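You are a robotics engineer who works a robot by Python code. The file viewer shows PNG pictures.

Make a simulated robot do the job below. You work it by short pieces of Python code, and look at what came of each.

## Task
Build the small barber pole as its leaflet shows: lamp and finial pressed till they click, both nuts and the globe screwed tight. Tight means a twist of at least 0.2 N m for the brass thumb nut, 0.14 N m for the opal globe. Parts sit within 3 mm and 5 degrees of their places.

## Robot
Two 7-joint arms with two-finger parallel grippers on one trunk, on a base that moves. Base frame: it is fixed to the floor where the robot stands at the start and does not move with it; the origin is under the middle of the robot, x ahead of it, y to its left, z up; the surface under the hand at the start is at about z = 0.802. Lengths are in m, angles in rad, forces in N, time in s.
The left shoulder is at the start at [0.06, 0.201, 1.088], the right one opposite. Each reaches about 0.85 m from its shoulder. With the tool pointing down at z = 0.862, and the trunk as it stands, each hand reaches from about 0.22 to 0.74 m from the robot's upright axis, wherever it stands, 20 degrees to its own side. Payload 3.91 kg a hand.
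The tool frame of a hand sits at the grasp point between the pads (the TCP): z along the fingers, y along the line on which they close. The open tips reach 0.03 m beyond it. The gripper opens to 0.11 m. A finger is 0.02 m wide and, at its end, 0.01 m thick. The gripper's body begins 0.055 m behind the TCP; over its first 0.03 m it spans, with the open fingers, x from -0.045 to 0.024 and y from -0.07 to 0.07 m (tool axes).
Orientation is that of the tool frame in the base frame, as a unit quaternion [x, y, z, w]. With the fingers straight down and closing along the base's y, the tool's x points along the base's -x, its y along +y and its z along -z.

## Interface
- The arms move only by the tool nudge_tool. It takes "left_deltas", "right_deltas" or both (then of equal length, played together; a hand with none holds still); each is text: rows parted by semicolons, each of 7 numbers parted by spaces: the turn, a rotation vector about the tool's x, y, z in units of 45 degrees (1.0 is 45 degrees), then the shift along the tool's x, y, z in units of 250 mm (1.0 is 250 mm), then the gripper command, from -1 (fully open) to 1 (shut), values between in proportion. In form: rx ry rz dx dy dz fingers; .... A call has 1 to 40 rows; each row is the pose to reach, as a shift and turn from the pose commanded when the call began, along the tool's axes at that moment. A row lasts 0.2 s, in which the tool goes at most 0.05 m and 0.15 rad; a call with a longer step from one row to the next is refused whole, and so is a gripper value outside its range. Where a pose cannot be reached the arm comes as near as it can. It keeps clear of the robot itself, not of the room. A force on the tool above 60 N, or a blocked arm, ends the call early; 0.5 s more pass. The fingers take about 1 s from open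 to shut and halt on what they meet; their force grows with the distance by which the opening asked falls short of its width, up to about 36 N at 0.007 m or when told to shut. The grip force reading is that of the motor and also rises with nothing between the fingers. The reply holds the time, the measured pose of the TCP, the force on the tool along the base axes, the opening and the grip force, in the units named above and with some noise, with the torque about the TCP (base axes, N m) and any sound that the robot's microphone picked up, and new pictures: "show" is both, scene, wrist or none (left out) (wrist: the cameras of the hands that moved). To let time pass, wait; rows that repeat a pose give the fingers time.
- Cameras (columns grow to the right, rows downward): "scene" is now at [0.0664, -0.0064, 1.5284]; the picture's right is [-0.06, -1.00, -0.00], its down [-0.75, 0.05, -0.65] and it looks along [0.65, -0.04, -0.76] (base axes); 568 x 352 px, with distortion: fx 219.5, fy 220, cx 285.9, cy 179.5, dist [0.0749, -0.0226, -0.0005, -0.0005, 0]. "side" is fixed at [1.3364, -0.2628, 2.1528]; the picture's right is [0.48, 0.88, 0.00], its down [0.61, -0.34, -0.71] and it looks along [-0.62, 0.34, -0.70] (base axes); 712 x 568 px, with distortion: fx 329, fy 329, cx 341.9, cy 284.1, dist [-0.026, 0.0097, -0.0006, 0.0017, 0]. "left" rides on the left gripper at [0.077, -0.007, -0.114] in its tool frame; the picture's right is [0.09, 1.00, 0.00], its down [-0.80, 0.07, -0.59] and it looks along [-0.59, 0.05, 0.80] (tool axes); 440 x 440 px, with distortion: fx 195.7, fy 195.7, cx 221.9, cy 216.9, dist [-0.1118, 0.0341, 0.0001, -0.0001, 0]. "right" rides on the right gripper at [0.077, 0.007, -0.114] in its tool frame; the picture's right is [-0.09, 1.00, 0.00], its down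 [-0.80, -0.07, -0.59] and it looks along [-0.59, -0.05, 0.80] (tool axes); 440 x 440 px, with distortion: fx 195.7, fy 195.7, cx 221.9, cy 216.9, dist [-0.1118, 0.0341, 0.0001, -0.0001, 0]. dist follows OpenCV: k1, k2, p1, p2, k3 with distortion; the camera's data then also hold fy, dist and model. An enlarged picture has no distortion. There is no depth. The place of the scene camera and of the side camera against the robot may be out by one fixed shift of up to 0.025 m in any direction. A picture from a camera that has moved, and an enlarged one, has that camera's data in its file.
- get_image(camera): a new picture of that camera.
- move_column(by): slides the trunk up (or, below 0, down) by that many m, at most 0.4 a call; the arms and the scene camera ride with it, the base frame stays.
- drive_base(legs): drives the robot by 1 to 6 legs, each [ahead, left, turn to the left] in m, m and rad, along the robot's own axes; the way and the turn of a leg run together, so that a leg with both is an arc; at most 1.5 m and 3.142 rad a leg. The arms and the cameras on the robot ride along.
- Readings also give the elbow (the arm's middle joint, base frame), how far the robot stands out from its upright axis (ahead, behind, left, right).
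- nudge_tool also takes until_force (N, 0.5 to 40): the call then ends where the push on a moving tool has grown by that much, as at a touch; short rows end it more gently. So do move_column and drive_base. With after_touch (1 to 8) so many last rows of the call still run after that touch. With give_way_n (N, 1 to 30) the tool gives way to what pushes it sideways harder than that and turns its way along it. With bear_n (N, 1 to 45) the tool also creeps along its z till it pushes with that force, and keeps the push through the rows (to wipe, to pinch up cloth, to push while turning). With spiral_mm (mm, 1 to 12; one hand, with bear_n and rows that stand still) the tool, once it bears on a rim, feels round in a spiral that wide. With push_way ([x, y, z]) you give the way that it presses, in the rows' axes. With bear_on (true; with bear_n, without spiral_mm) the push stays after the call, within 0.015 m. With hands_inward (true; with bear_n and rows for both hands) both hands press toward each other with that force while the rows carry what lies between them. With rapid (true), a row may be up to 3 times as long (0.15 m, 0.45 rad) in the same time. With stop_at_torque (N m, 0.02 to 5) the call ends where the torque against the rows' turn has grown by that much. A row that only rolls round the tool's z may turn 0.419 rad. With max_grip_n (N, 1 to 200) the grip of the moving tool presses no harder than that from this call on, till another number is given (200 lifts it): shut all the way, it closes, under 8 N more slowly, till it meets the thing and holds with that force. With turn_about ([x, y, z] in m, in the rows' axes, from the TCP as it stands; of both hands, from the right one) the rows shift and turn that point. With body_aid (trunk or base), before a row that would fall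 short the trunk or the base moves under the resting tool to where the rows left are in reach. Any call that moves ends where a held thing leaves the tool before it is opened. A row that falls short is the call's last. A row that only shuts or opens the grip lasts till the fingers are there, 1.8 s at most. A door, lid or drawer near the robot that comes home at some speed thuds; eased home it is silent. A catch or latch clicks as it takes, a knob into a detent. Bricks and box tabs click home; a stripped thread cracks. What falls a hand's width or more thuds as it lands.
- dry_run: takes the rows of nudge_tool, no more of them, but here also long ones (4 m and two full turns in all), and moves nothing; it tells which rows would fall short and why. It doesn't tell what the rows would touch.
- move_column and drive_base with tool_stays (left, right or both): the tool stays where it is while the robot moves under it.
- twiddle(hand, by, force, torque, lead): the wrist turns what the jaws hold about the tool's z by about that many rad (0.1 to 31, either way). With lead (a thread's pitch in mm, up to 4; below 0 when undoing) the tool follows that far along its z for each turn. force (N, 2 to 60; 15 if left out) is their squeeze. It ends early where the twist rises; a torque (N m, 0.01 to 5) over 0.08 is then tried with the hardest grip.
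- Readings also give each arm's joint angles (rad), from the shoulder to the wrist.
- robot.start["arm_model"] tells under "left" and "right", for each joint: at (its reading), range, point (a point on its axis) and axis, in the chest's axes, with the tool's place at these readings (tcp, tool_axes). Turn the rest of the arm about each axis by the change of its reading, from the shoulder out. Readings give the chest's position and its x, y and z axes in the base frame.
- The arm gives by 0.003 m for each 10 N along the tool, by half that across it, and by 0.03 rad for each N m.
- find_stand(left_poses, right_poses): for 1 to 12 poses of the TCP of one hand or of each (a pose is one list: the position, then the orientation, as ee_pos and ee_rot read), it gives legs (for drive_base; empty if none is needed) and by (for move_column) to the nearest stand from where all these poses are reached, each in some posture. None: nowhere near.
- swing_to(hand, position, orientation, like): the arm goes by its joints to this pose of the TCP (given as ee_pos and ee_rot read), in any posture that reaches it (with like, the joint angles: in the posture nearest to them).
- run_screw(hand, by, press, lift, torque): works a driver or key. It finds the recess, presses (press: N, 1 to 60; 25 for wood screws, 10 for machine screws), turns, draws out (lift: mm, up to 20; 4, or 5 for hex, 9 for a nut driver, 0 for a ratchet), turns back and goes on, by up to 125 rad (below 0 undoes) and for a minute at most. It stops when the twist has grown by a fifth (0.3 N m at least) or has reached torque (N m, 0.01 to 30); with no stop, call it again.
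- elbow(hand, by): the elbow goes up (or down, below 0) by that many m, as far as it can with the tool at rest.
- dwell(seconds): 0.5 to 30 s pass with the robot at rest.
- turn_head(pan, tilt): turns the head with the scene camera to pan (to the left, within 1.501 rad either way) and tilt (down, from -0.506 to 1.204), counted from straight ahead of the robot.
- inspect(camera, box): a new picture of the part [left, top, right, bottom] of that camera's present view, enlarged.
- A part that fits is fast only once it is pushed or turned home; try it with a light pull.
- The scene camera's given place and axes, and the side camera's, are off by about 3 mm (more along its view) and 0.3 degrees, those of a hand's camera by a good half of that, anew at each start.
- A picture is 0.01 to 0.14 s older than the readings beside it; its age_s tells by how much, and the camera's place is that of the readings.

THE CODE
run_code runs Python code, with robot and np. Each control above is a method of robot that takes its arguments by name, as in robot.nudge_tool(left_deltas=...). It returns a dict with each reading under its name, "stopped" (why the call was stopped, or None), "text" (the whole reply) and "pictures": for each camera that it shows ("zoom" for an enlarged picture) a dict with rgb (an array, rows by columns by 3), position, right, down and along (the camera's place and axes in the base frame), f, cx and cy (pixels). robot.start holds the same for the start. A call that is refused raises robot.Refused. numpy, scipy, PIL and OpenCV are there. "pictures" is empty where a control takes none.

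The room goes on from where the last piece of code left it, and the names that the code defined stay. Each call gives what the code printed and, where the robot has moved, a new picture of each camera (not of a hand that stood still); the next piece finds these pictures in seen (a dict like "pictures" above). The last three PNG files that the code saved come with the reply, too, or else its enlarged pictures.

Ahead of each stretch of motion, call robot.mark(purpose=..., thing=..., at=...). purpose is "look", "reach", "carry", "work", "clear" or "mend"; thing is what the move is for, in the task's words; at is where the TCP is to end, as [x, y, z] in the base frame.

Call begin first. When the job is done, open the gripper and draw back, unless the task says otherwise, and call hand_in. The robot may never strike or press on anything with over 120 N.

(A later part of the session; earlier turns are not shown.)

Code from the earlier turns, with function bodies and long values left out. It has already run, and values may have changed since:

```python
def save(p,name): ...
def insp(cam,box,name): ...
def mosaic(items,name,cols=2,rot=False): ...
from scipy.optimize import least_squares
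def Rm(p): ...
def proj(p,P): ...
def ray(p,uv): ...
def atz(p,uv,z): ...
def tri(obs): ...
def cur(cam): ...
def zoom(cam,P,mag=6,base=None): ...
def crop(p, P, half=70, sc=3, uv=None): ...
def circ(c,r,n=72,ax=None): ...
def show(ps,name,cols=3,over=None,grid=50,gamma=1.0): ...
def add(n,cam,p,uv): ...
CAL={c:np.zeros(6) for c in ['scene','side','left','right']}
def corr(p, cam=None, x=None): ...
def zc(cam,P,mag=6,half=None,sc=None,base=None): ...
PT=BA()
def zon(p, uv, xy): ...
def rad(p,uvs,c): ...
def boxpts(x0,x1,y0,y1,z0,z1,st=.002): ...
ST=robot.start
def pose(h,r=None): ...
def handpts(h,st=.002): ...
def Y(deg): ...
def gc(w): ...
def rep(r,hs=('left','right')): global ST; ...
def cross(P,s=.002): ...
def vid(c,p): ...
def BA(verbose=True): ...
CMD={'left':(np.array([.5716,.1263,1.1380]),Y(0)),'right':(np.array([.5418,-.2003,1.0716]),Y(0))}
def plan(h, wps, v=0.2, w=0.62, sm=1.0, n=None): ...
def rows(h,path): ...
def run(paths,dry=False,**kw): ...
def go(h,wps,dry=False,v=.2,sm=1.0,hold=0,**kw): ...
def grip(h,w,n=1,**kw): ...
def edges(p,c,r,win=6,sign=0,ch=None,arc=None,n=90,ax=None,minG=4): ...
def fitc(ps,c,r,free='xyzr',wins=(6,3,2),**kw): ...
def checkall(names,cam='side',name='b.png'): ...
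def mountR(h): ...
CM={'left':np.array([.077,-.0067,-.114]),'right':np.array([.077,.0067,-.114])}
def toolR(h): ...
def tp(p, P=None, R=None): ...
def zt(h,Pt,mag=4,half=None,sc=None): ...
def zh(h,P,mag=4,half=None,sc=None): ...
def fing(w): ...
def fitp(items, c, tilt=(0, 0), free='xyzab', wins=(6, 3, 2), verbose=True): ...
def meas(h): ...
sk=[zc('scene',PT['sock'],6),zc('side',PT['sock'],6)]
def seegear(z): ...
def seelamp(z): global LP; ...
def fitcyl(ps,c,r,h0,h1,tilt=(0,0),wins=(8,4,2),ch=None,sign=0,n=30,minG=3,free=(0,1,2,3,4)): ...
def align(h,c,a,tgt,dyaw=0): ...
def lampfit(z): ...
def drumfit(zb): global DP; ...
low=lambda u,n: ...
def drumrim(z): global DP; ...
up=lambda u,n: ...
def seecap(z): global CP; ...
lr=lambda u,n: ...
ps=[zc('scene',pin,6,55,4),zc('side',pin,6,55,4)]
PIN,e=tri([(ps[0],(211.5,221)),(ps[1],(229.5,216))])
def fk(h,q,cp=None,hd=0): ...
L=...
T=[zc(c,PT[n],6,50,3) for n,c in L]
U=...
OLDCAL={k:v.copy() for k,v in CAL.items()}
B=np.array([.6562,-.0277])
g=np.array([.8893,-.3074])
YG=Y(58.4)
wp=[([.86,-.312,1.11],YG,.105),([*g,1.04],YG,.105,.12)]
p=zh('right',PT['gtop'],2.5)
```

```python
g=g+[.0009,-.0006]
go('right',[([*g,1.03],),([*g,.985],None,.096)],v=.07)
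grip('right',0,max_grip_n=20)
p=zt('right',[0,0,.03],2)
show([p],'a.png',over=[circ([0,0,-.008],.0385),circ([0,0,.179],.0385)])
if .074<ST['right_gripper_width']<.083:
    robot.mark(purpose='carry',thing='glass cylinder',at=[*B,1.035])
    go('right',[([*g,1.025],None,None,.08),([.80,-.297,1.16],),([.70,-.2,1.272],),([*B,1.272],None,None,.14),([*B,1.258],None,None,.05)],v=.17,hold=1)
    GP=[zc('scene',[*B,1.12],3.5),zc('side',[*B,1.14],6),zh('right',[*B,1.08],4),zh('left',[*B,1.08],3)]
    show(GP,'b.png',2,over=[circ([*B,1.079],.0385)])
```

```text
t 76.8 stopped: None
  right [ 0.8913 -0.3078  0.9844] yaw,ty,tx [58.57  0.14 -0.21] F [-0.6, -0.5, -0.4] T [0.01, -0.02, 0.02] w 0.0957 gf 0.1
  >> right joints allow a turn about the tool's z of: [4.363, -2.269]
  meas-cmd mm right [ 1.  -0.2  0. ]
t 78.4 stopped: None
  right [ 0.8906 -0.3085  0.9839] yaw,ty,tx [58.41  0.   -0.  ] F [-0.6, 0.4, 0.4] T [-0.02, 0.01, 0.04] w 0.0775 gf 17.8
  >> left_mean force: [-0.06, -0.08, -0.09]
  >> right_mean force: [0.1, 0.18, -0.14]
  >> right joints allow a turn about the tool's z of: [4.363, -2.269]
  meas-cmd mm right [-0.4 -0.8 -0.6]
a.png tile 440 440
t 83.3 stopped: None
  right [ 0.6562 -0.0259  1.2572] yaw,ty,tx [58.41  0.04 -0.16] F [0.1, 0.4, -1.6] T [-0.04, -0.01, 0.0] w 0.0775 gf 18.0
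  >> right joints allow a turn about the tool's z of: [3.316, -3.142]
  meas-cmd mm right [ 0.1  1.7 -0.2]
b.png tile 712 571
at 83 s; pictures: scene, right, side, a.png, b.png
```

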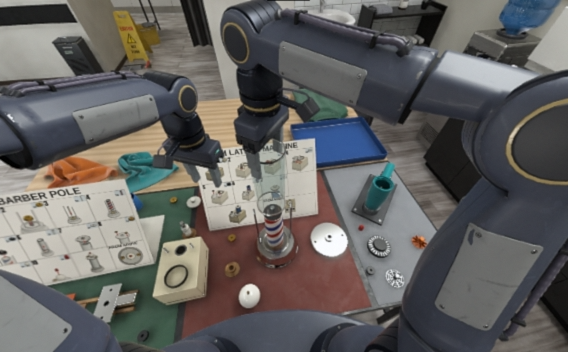

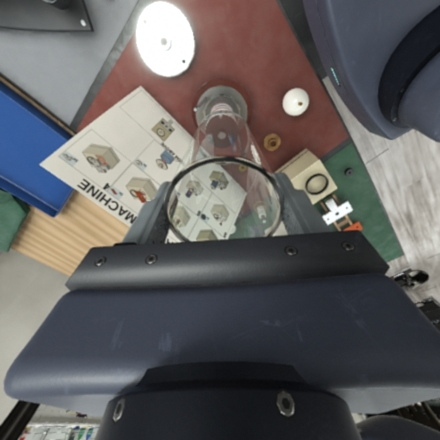

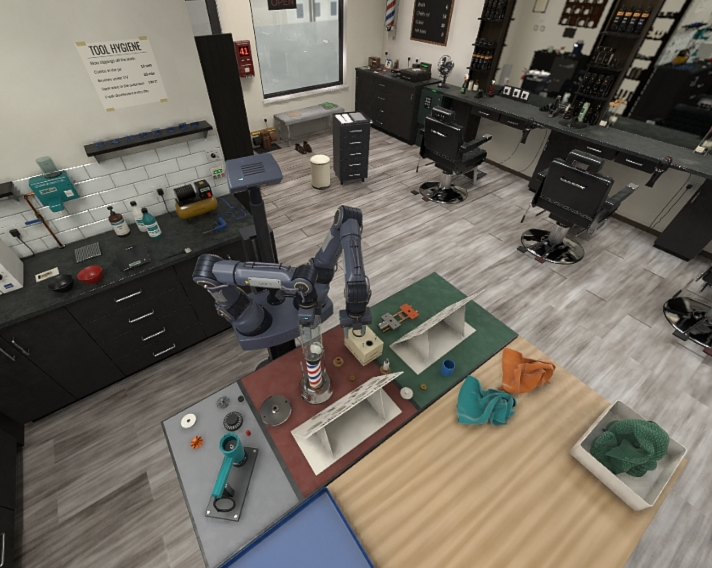

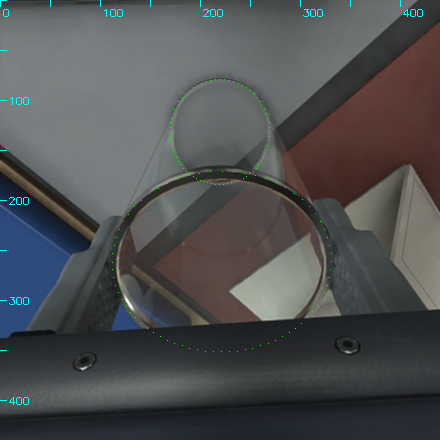

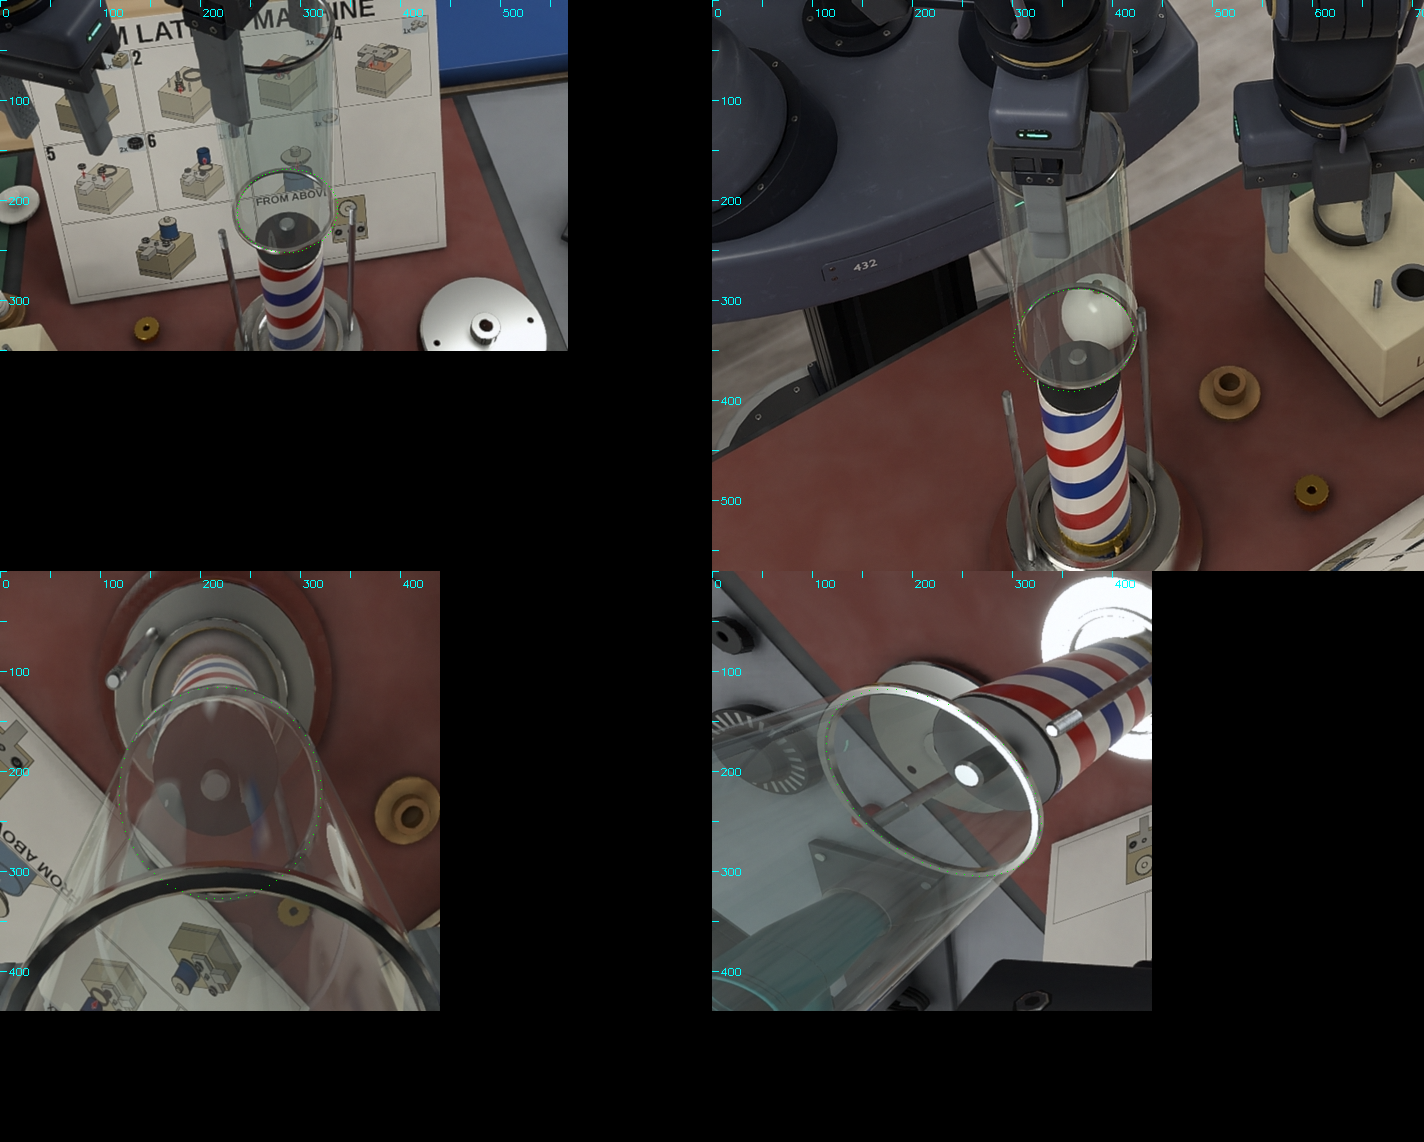

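```python
t=B+[0,-.0012]
go('right',[([*t,1.24],),([*t,1.049],)],v=.08,hold=1)
def seeglass(z):
    global GP
    q=np.array([*B,z]); GP=[zc('scene',q,6,100,3),zc('side',q,6,75,4),zh('right',q,5,200,1.5),zh('left',q,6,200,1.5)]
    show(GP,'b.png',2,over=[circ(q,.0385)],gamma=.8)
seeglass(.8705)
sk2=[corr(p) for p in sk]
rin=fitc(sk2,[*B,.861],.041,wins=(4,3,2),minG=2); rout=fitc(sk2,[*B,.861],.045,wins=(3,2),minG=2)
show([crop(p,[*B,.86],100,3) for p in sk2],'a.png',over=[circ(rin[:3],rin[3]),circ(rout[:3],rout[3])])
```

```text
t 86.8 stopped: None
  right [ 0.6561 -0.0269  1.0488] yaw,ty,tx [58.41  0.04 -0.16] F [-0.4, 0.6, -0.6] T [0.01, 0.02, -0.01] w 0.0775 gf 17.8
  >> right joints allow a turn about the tool's z of: [4.363, -3.316]
  meas-cmd mm right [0.6 1.5 0.3]
b.png tile 600 600
  fit [ 0.6562 -0.0274  0.862   0.0397] med res mm 0.22 [90, 90]
  fit [ 0.6564 -0.0275  0.8622  0.0451] med res mm 0.20 [90, 88]
a.png tile 600 600
at 87 s; pictures: scene, right, side, b.png, a.png
```

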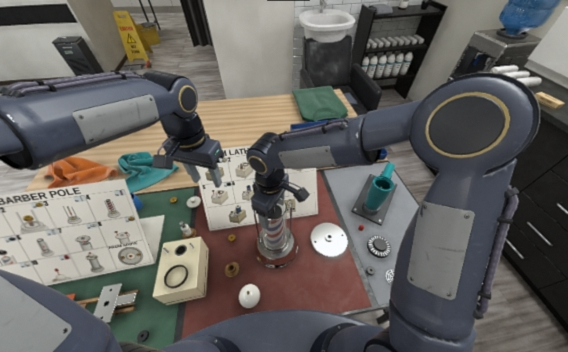

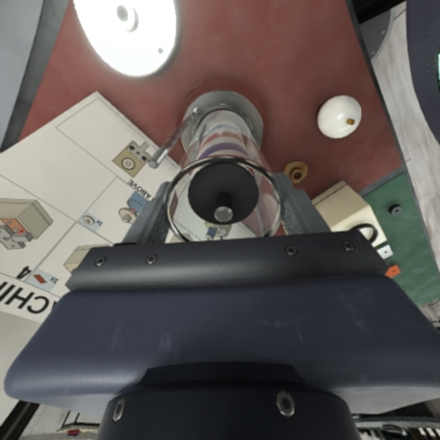

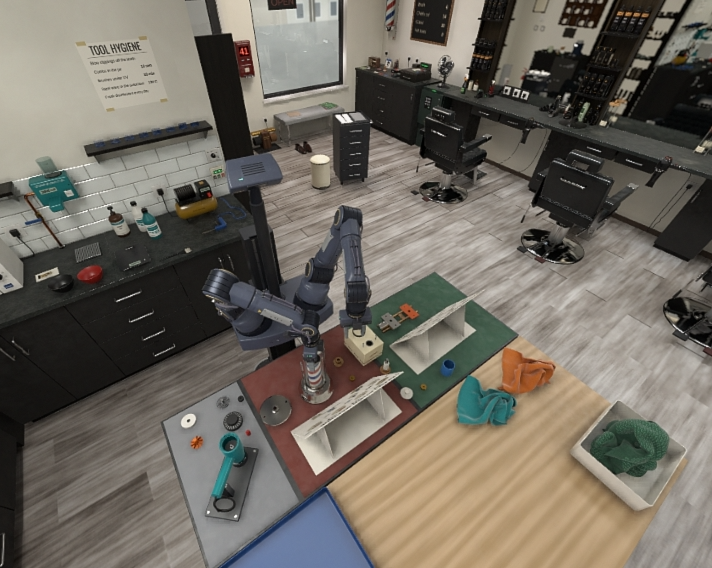

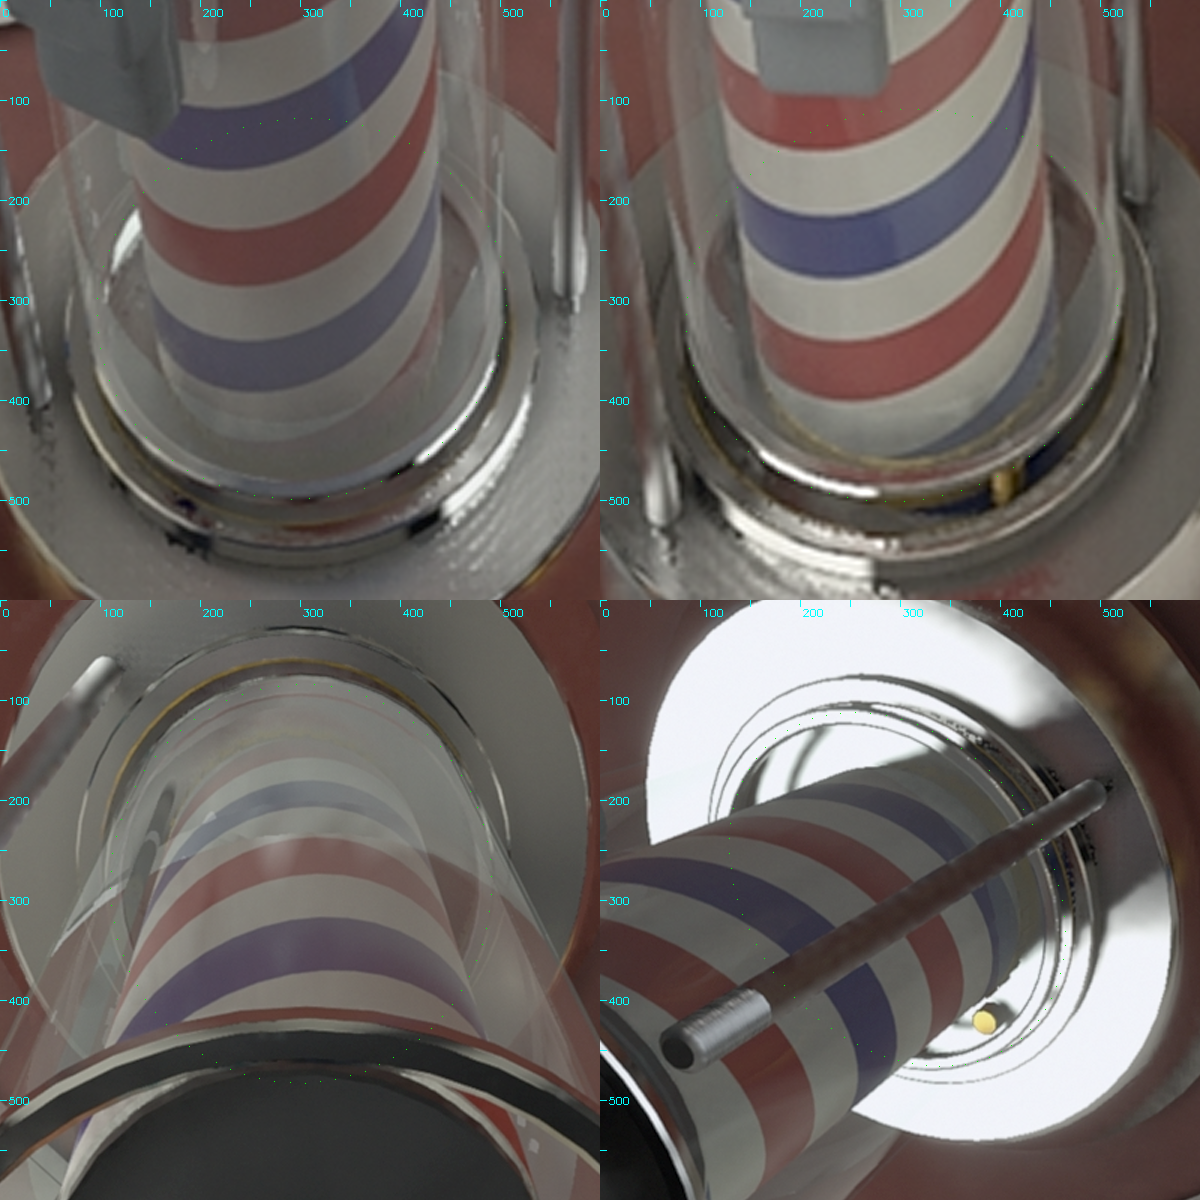

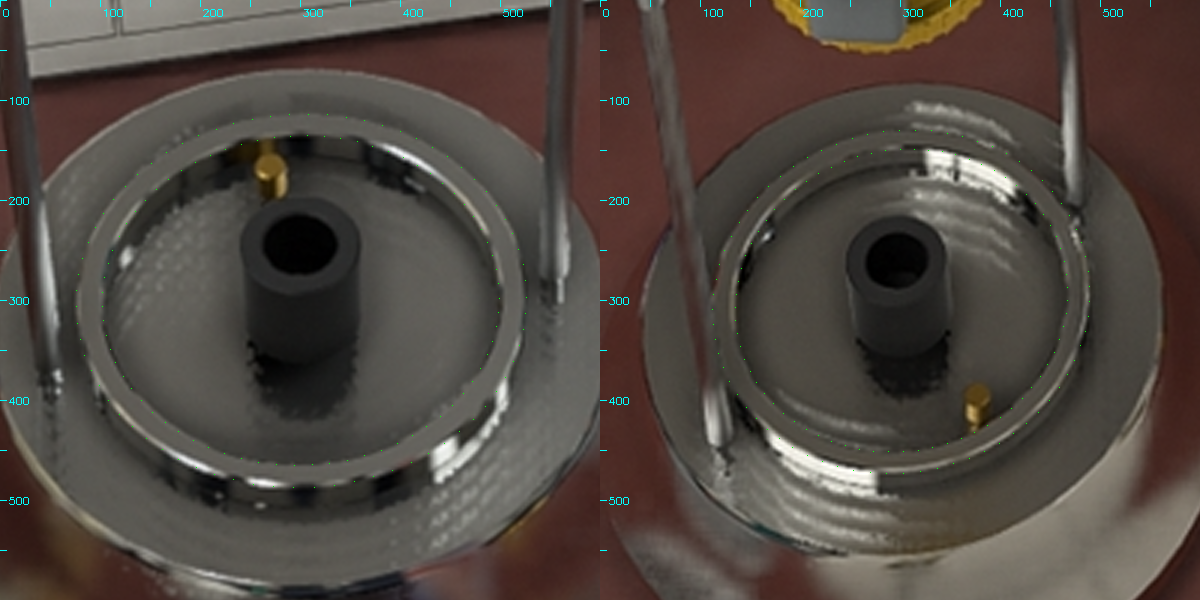

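```python
P=CMD['right'][0]
go('right',[(P-[0,0,.02],)],v=.012,until_force=3)
seeglass(CMD['right'][0][2]-.1785)
```

```text
t 88.7 stopped: stopped in row 7 (right hand): the force on the tool changed by as much as was asked; the commanded pose now lies on the row's line, as far along as the tool got
  right [ 0.6557 -0.0274  1.0423] yaw,ty,tx [58.41 -0.06 -0.1 ] F [-0.3, -0.8, -0.3] T [-0.02, -0.07, 0.01] w 0.0775 gf 17.7
  >> right joints allow a turn about the tool's z of: [4.363, -3.316]
  >> stopped in row 7 (right hand): the force on the tool changed by as much as was asked; the commanded pose now lies on the row's line, as far along as the tool got
  resync right [ 0.6547 -0.0274  1.0428]
b.png tile 600 600
at 89 s; pictures: scene, right, side, b.png
```

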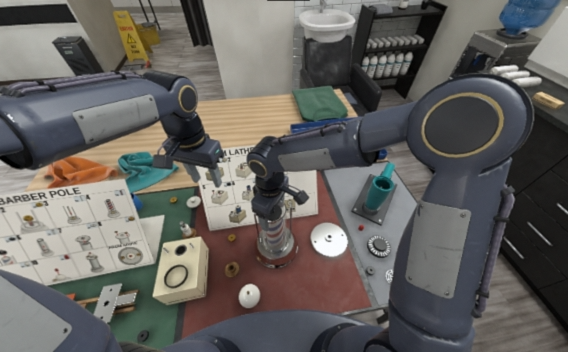

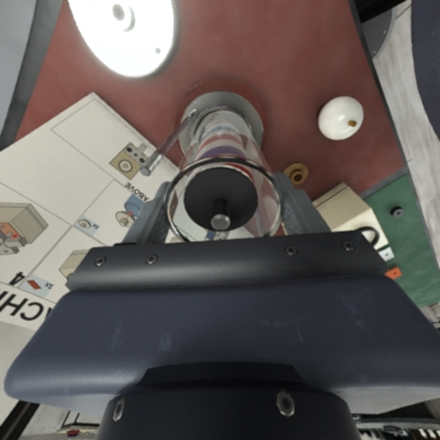

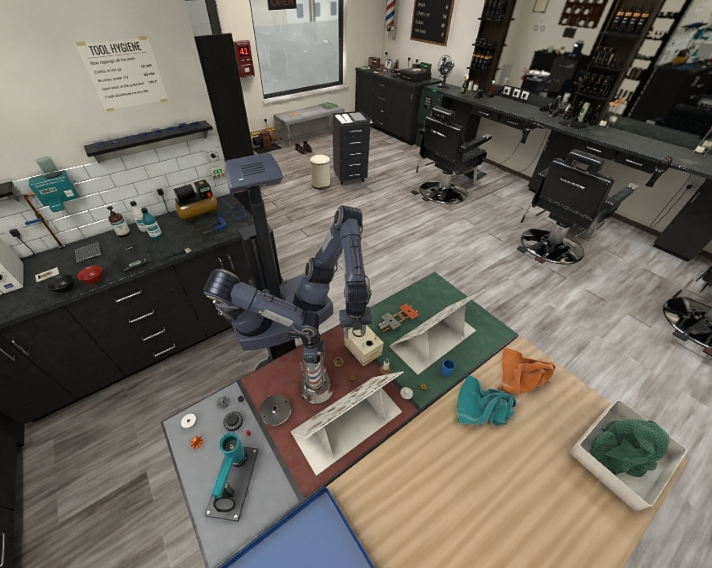

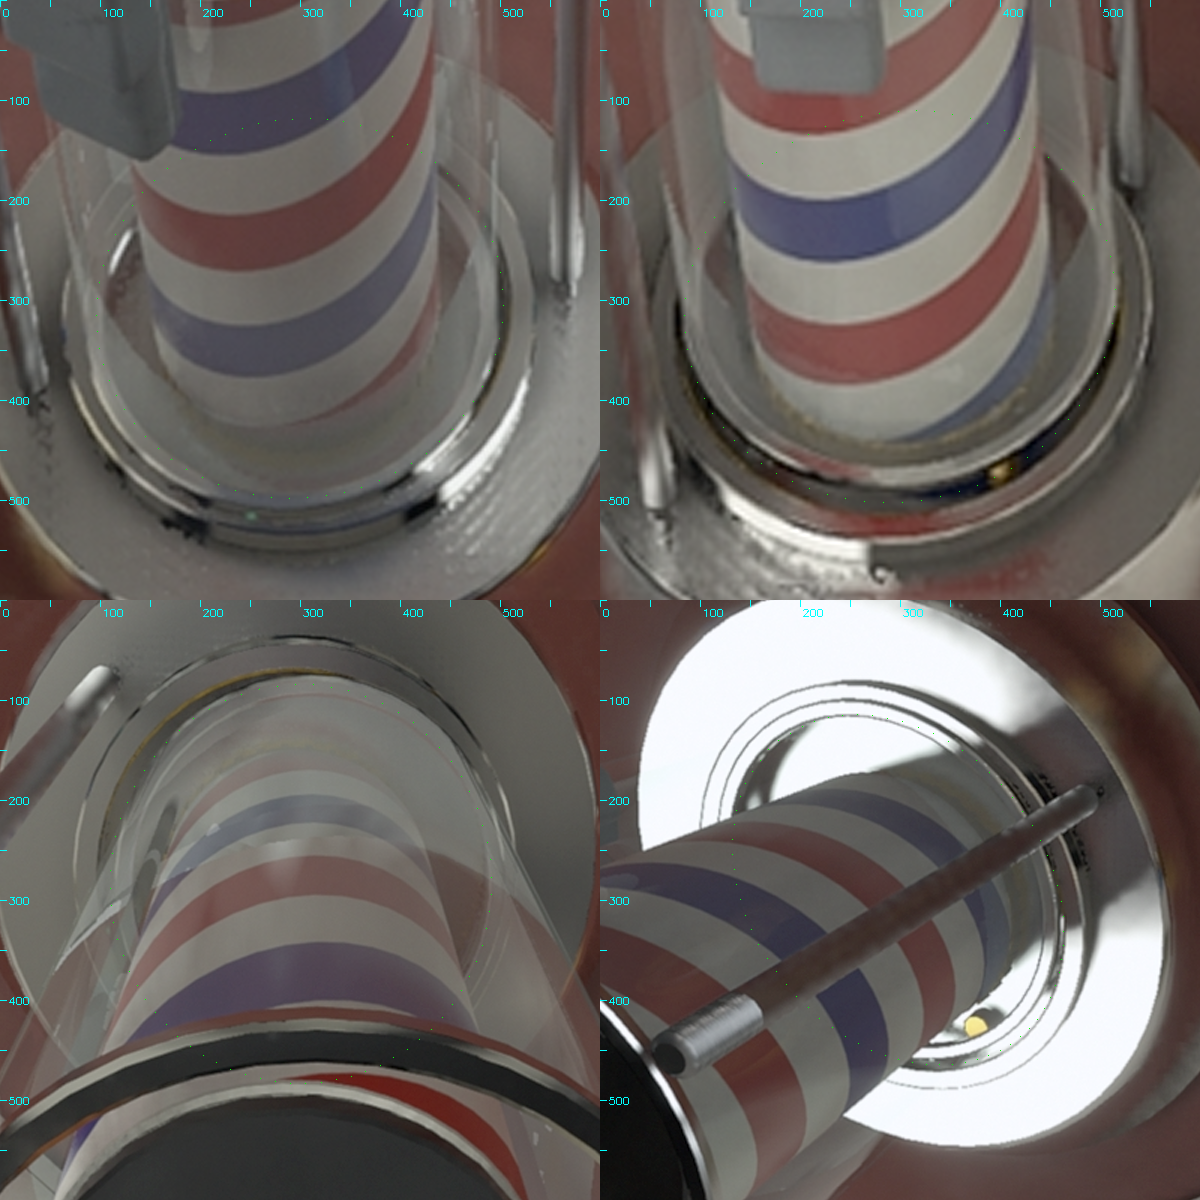

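```python
def ringfit(picks,z,r,free='xy'):
    v=np.array([*B,z,r]); idx=['xyzr'.index(a) for a in free]
    def res(x):
        w=v.copy(); w[idx]=x
        return np.array([np.linalg.norm(atz(p,uv,w[2])[:2]-w[:2])-w[3] for p,uvs in picks for uv in uvs])*1000
    s=least_squares(res,v[idx],x_scale=.001); v[idx]=s.x; print(v,(v[:2]-B)*1000,res(s.x).round(1)); return v
v=ringfit([(GP[0],[(93,350),(135,455),(210,503),(290,513),(400,482),(465,415),(498,320)]),(GP[1],[(83,300),(110,390),(190,466),(300,488),(400,457),(480,388),(518,290)])],.863,.0393,'xyr')
q=np.array([*B,1.051]); TP=[zc('scene',q,6,140,2),zc('side',q,6,93,3),zc('left',q,3.5)]
show(GP[:2]+TP,'a.png',3,over=[circ(v[:3],v[3],200),circ([*B,.862],.045,200),circ([*v[:2],1.051],.0385,200),circ(PT['pin'],.005)],gamma=.8)
```

```text
[ 0.6534 -0.0262  0.863   0.0384] [-2.846   1.5116] [-0.5  0.6  0.2 -0.5 -0.2 -0.6  0.4  0.6 -0.2  0.1  0.1 -0.5 -0.2  0.6]
a.png tile 600 600
at 89 s; pictures: a.png
```

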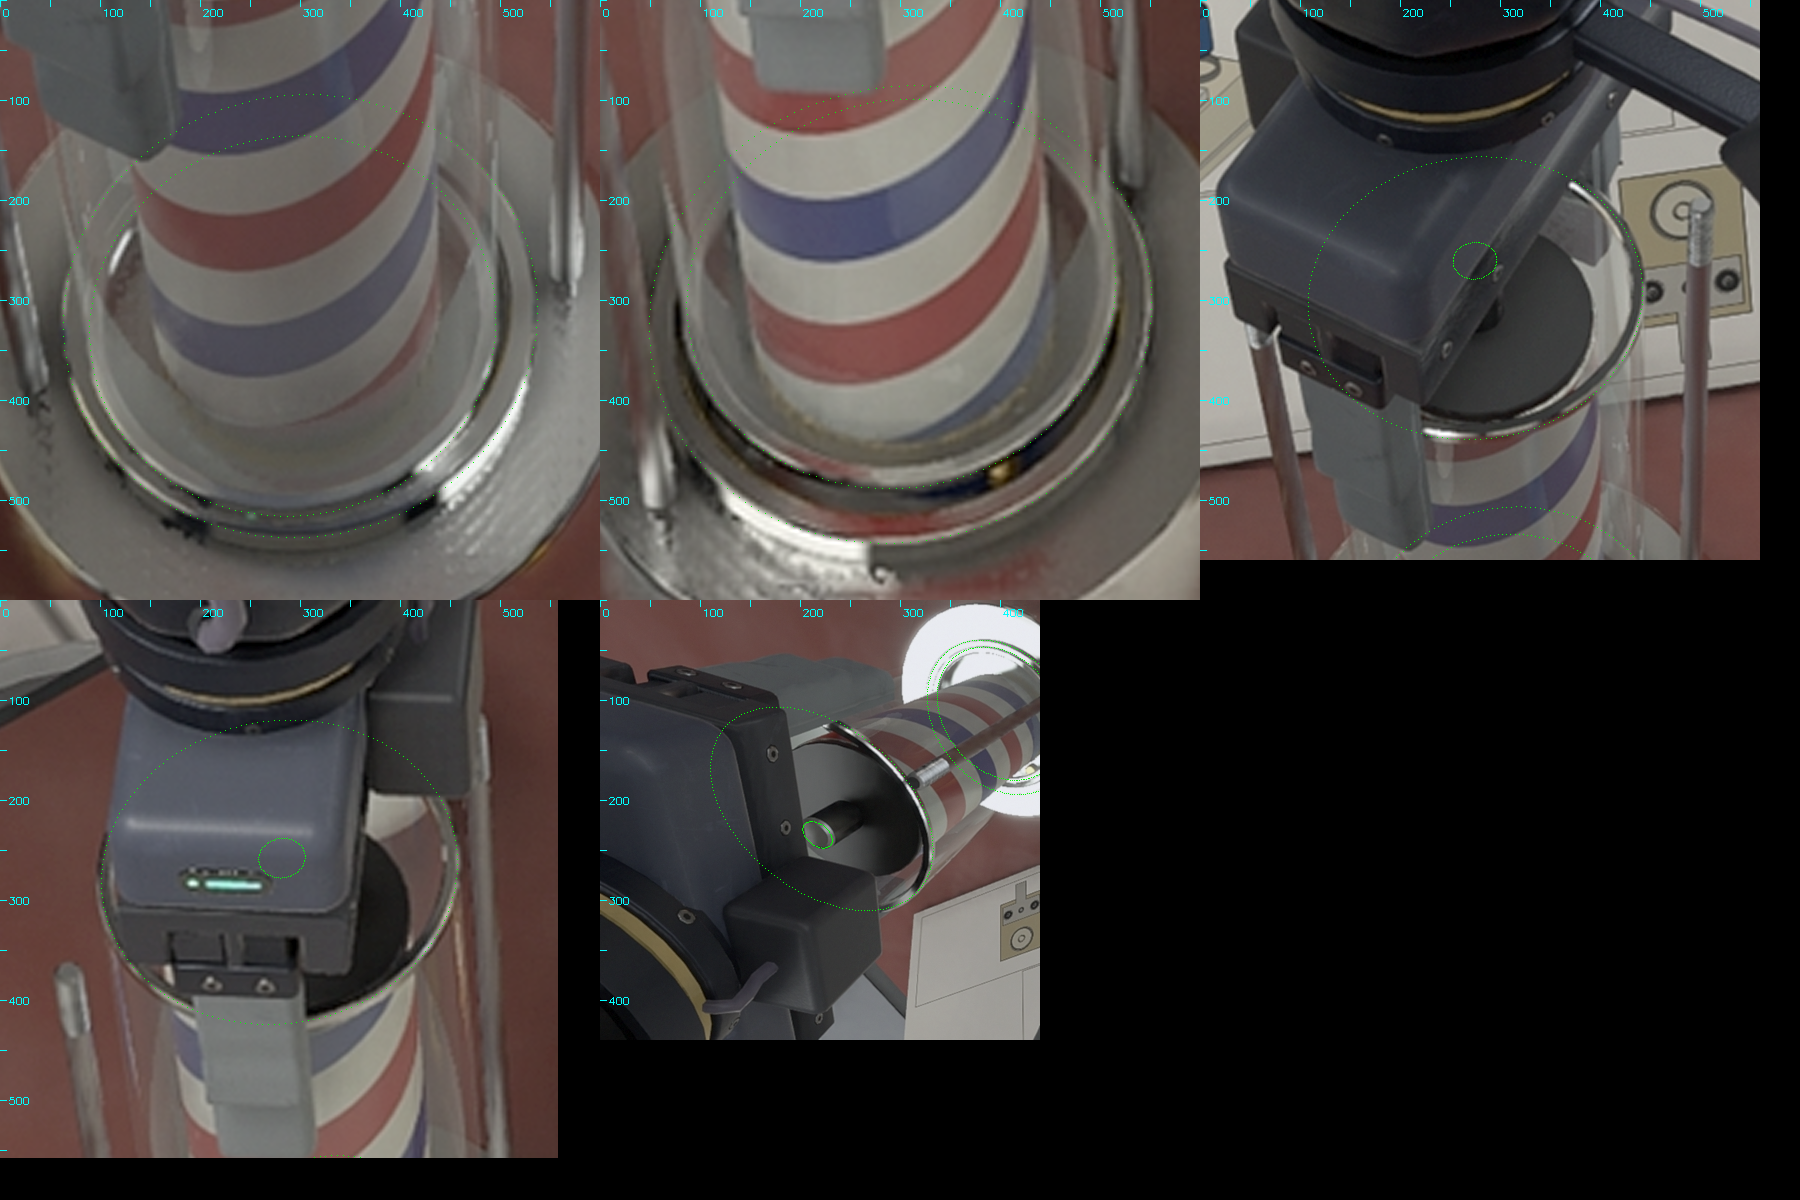

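```python
P=CMD['right'][0]+[.0024,-.0012,.0006]
go('right',[(P,None,None,.006),(P-[0,0,.013],)],v=.012,until_force=3)
seeglass(CMD['right'][0][2]-.1785)
```

```text
t 90.9 stopped: stopped in row 9 (right hand): the force on the tool changed by as much as was asked; the commanded pose now lies on the row's line, as far along as the tool got
  right [ 0.6589 -0.0288  1.0338] yaw,ty,tx [58.41  0.   -0.  ] F [0.5, -0.7, -1.5] T [-0.01, 0.01, 0.04] w 0.0775 gf 18.4
  >> right joints allow a turn about the tool's z of: [4.363, -3.316]
  >> stopped in row 9 (right hand): the force on the tool changed by as much as was asked; the commanded pose now lies on the row's line, as far along as the tool got
  resync right [ 0.6588 -0.0291  1.0341]
b.png tile 600 600
at 91 s; pictures: scene, right, side, b.png
```

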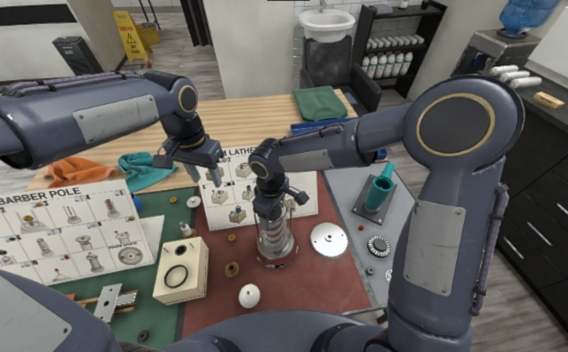

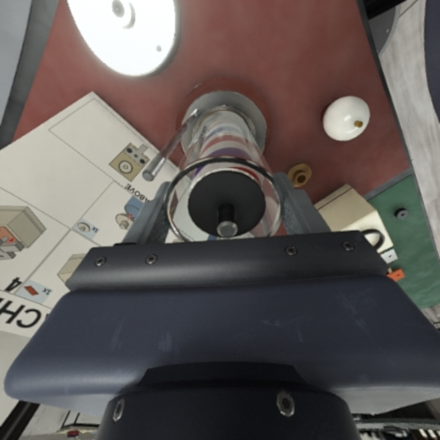

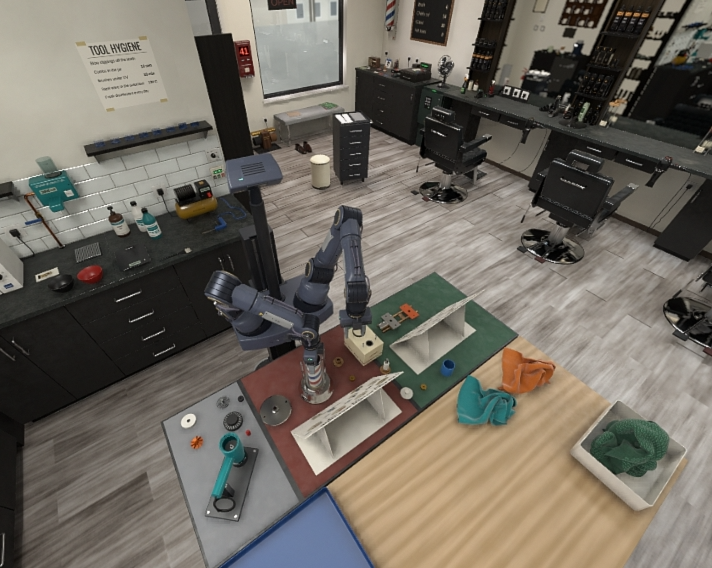

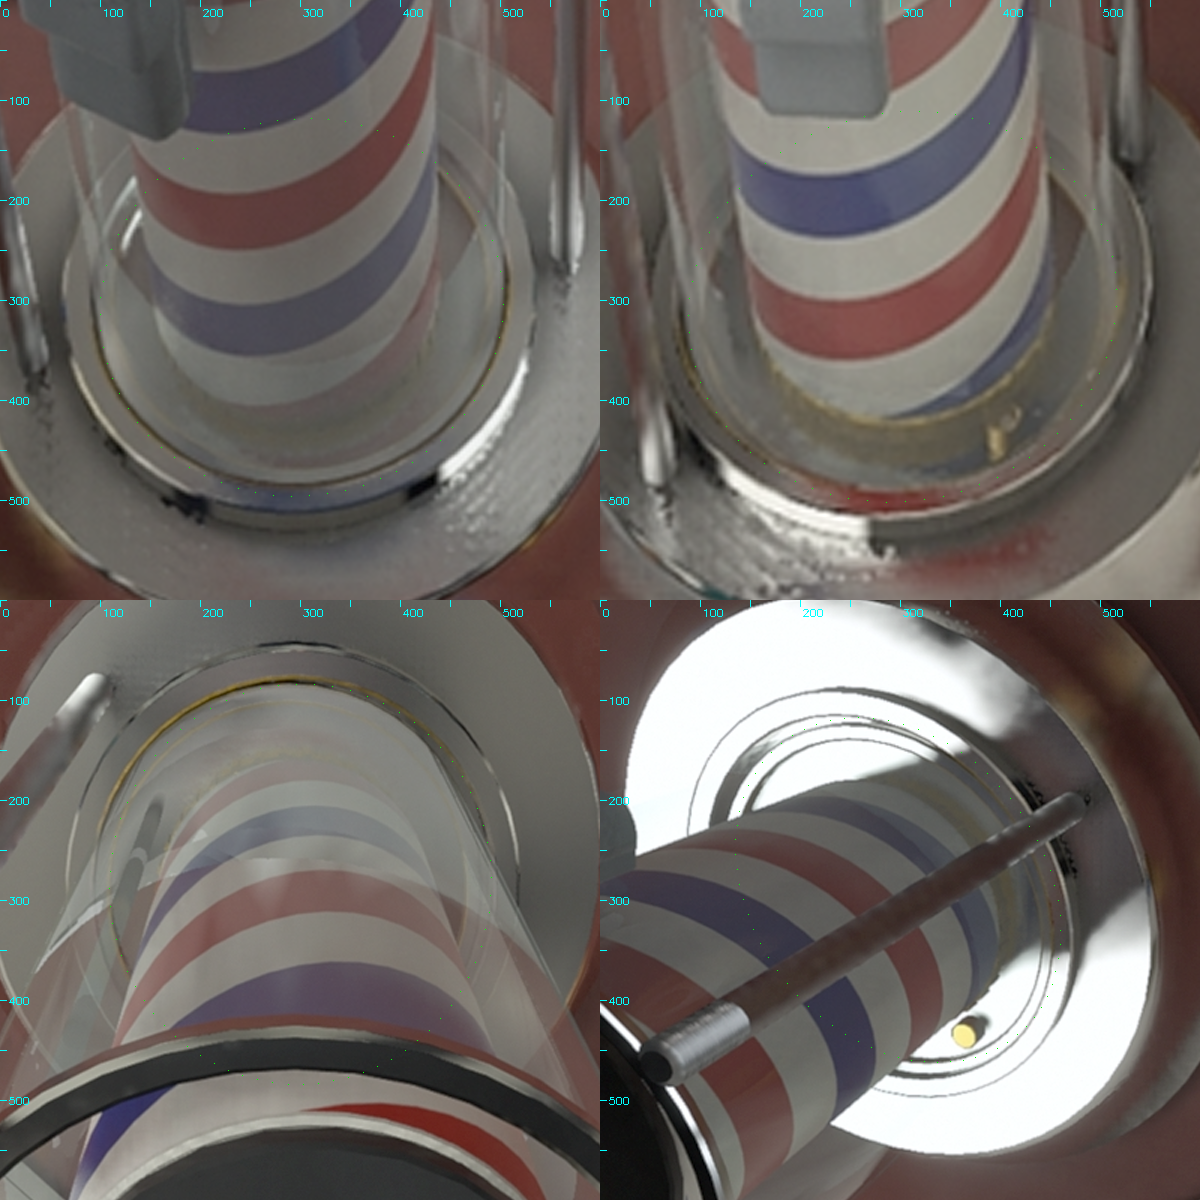

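```python
P=CMD['right'][0]; pl_=np.array([.6692,-.2209])
robot.mark(purpose='clear',thing='glass cylinder',at=[*P[:2],1.125])
grip('right',.092)
robot.mark(purpose='reach',thing='top plate',at=[*pl_,.8515])
go('right',[([*P[:2],1.08],None,None,.1),([*P[:2],1.13],None,None,.14),([.662,-.12,1.135],Y(40),.08),([.668,-.215,1.06],Y(20),.055),([*pl_,.875],Y(10.4),.05,.16)],hold=1)
p=zh('right',[*pl_,.82],2.2)
vb=fitc([zh('right',PT['plate'],6)],PT['plate'],.0068,'xyr',wins=(20,8,3),sign=1)
show([p,zc('scene',PT['pin'],6,150,2),zc('side',PT['pin'],6,100,3)],'a.png',over=[circ(vb[:3],vb[3]),circ(PT['pin'],.005),circ(PT['rodL'],.002),circ(PT['rodR'],.002),circ([*B,1.0425],.0385,200)])
```

```text
t 91.7 stopped: None
  right [ 0.6589 -0.0287  1.0337] yaw,ty,tx [58.41  0.04 -0.16] F [-0.5, 0.3, -1.2] T [0.0, 0.01, 0.01] w 0.0915 gf 0.1
  >> left_mean force: [0.11, -0.01, 0.02]
  >> right_mean force: [-0.33, 0.07, -0.33]
  >> right joints allow a turn about the tool's z of: [4.363, -3.316]
  meas-cmd mm right [ 0.   0.  -0.1]
t 95.7 stopped: None
  right [ 0.6676 -0.2218  0.8744] yaw,ty,tx [10.1   0.01  0.11] F [0.1, 0.0, -0.5] T [0.02, 0.03, 0.05] w 0.0495 gf 0.0
  >> right joints allow a turn about the tool's z of: [4.189, -3.84]
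  meas-cmd mm right [-1.1 -0.8  0.2]
  fit [ 0.6704 -0.221   0.832   0.0071] med res mm 0.08 [90]
a.png tile 600 600
at 96 s; pictures: scene, right, side, a.png
```

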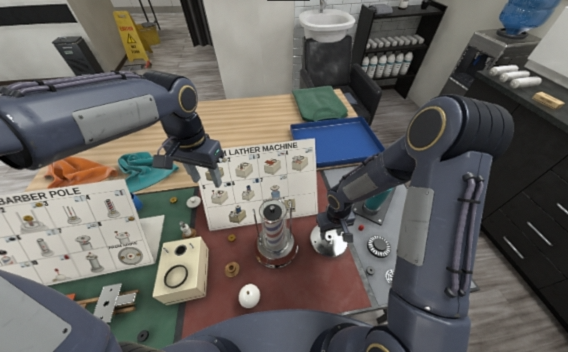

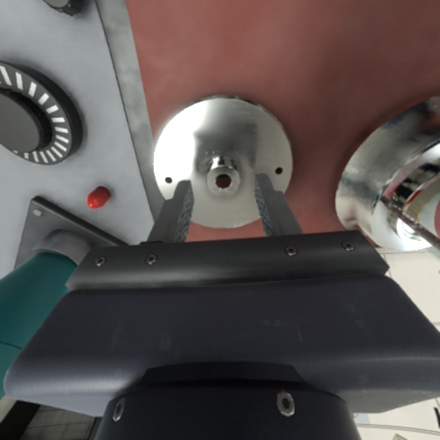

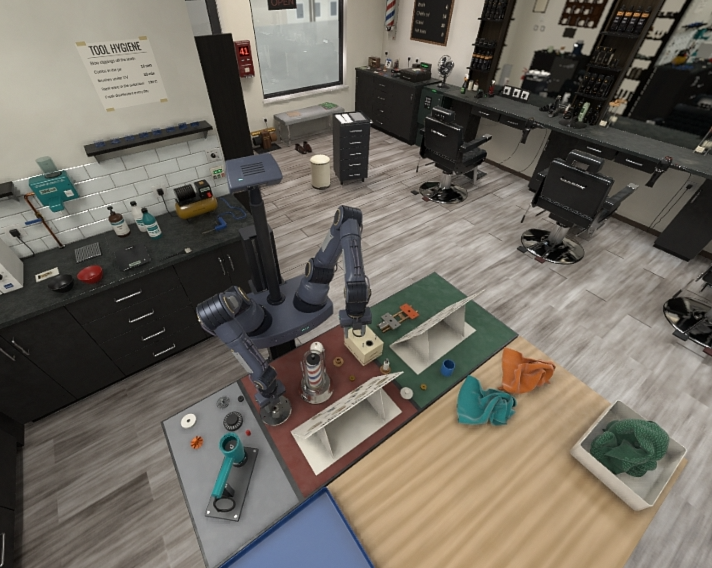

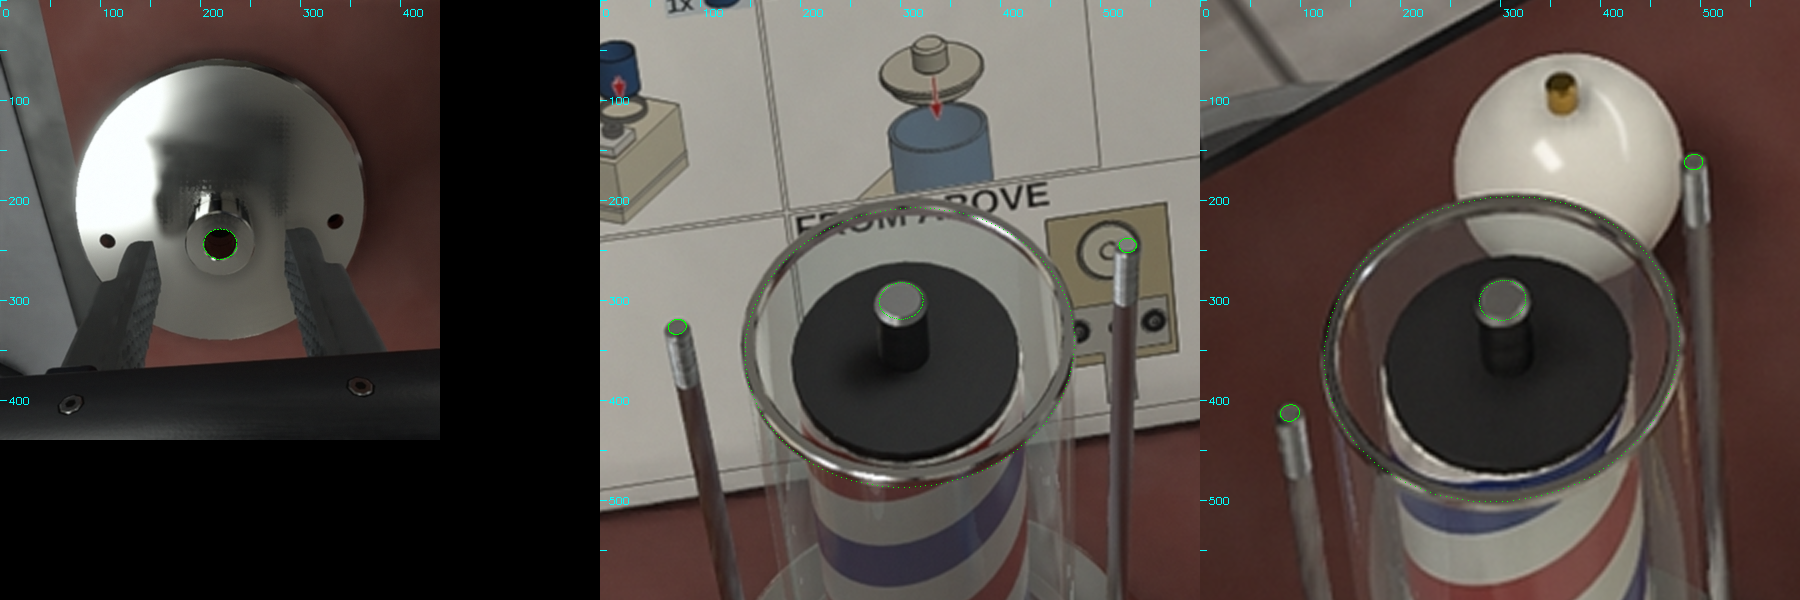

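```python
pl_=np.array([.6702,-.2210])
go('right',[([*pl_,.8515],None,.046)],v=.04)
grip('right',0,max_grip_n=200)
def holes_tool(z=.0325):
    out=[]
    for y in(-.052,.052):
        p=zt('right',[0,y,z],6); im=p['rgb'].astype(float).mean(2); u=proj(p,[0,y,z])[0]
        out.append(p)
    return out
p=zt('right',[0,0,.0195],6); vb=fitc([p],[0,0,.0195],.007,'xyr',wins=(20,8,3),sign=1)
if .026<ST['right_gripper_width']<.032:
    robot.mark(purpose='carry',thing='top plate',at=[*B,1.085])
    go('right',[([*pl_,.89],None,None,.08),([.668,-.205,1.07],),([.664,-.15,1.145],Y(9)),([*B,1.145],Y(8.5),None,.14),([*B,1.122],None,None,.05)],v=.18,hold=1)
    q=np.array([*B,1.085])
    show(holes_tool()+[zt('right',[0,0,.03],2.2)],'a.png',over=[circ([0,y,.0325],.0037) for y in(-.052,.052)])
    show([zc('scene',q,5,170,2),zc('side',q,6,113,3),zc('left',q,2)],'b.png')
```

```text
t 97.0 stopped: None
  right [ 0.67   -0.2212  0.852 ] yaw,ty,tx [10.1   0.01  0.11] F [0.2, 0.0, 0.3] T [-0.02, -0.03, 0.01] w 0.0463 gf 0.1
  >> right joints allow a turn about the tool's z of: [4.189, -3.84]
  meas-cmd mm right [ 0.2 -0.6  0.9]
t 98.1 stopped: None
  right [ 0.6699 -0.2212  0.8518] yaw,ty,tx [10.1   0.12  0.1 ] F [0.0, -0.1, -0.4] T [-0.01, -0.03, 0.02] w 0.0295 gf 35.9
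  >> left_mean force: [-0.21, -0.08, -0.15]
  >> right_mean force: [0.0, 0.0, 0.18]
  >> right joints allow a turn about the tool's z of: [4.189, -3.84]
  meas-cmd mm right [ 0.1 -0.7  0.7]
  fit [0.0011 0.     0.0195 0.0071] med res mm 0.07 [90]
t 102.2 stopped: None
  right [ 0.6565 -0.0277  1.1233] yaw,ty,tx [8.6  0.12 0.11] F [-0.1, -0.8, -2.0] T [-0.02, 0.01, 0.0] w 0.0295 gf 35.9
  >> right joints allow a turn about the tool's z of: [3.491, -4.189]
  meas-cmd mm right [0.1 0.  1.6]
a.png tile 440 440
b.png tile 680 680
at 102 s; pictures: scene, right, side, a.png
```

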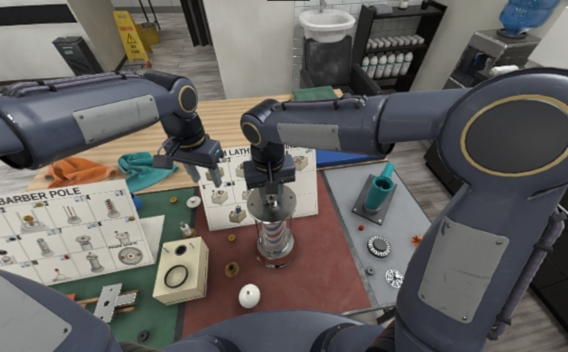

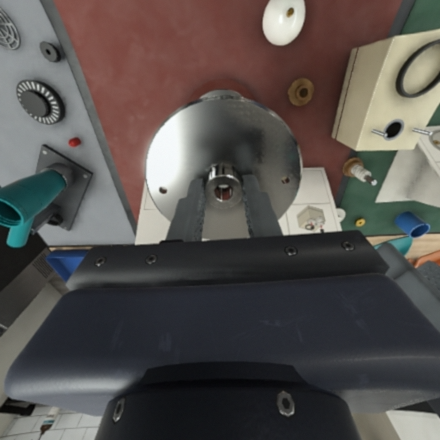

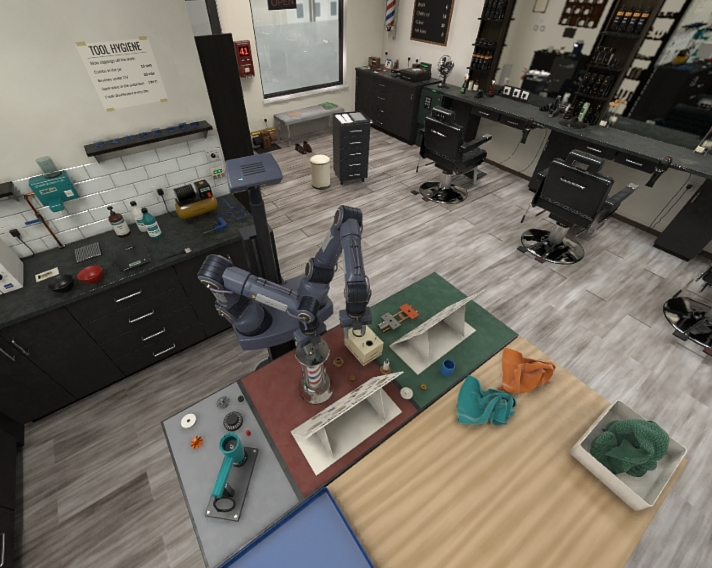

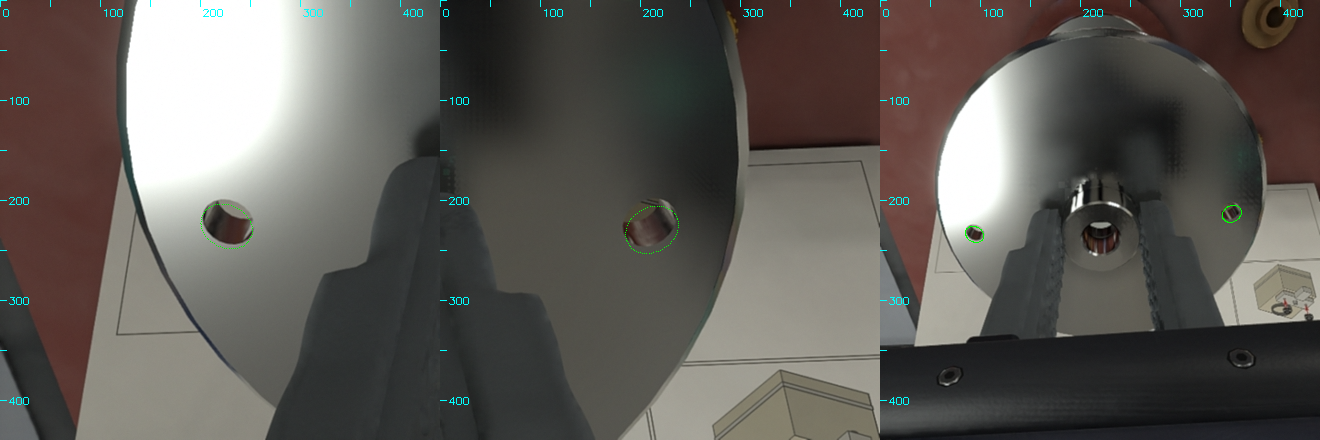

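```python
def seeholes(z):
    global HP_
    HP_={}
    for n in('rodL','rodR'):
        q=np.array([*PT[n][:2],z])
        for c in('scene','side','left'): HP_[n,c]=zc(c,q,6,*((30,5) if c!='left' else (50,3)))
        HP_[n,'right']=zh('right',q,6,50,3)
    show(list(HP_.values()),'a.png',4,over=[circ([*PT[n][:2],z],.0037,24) for n in('rodL','rodR')],gamma=.7)
seeholes(1.0905)
```

```text
a.png tile 300 300
at 102 s; pictures: a.png
```

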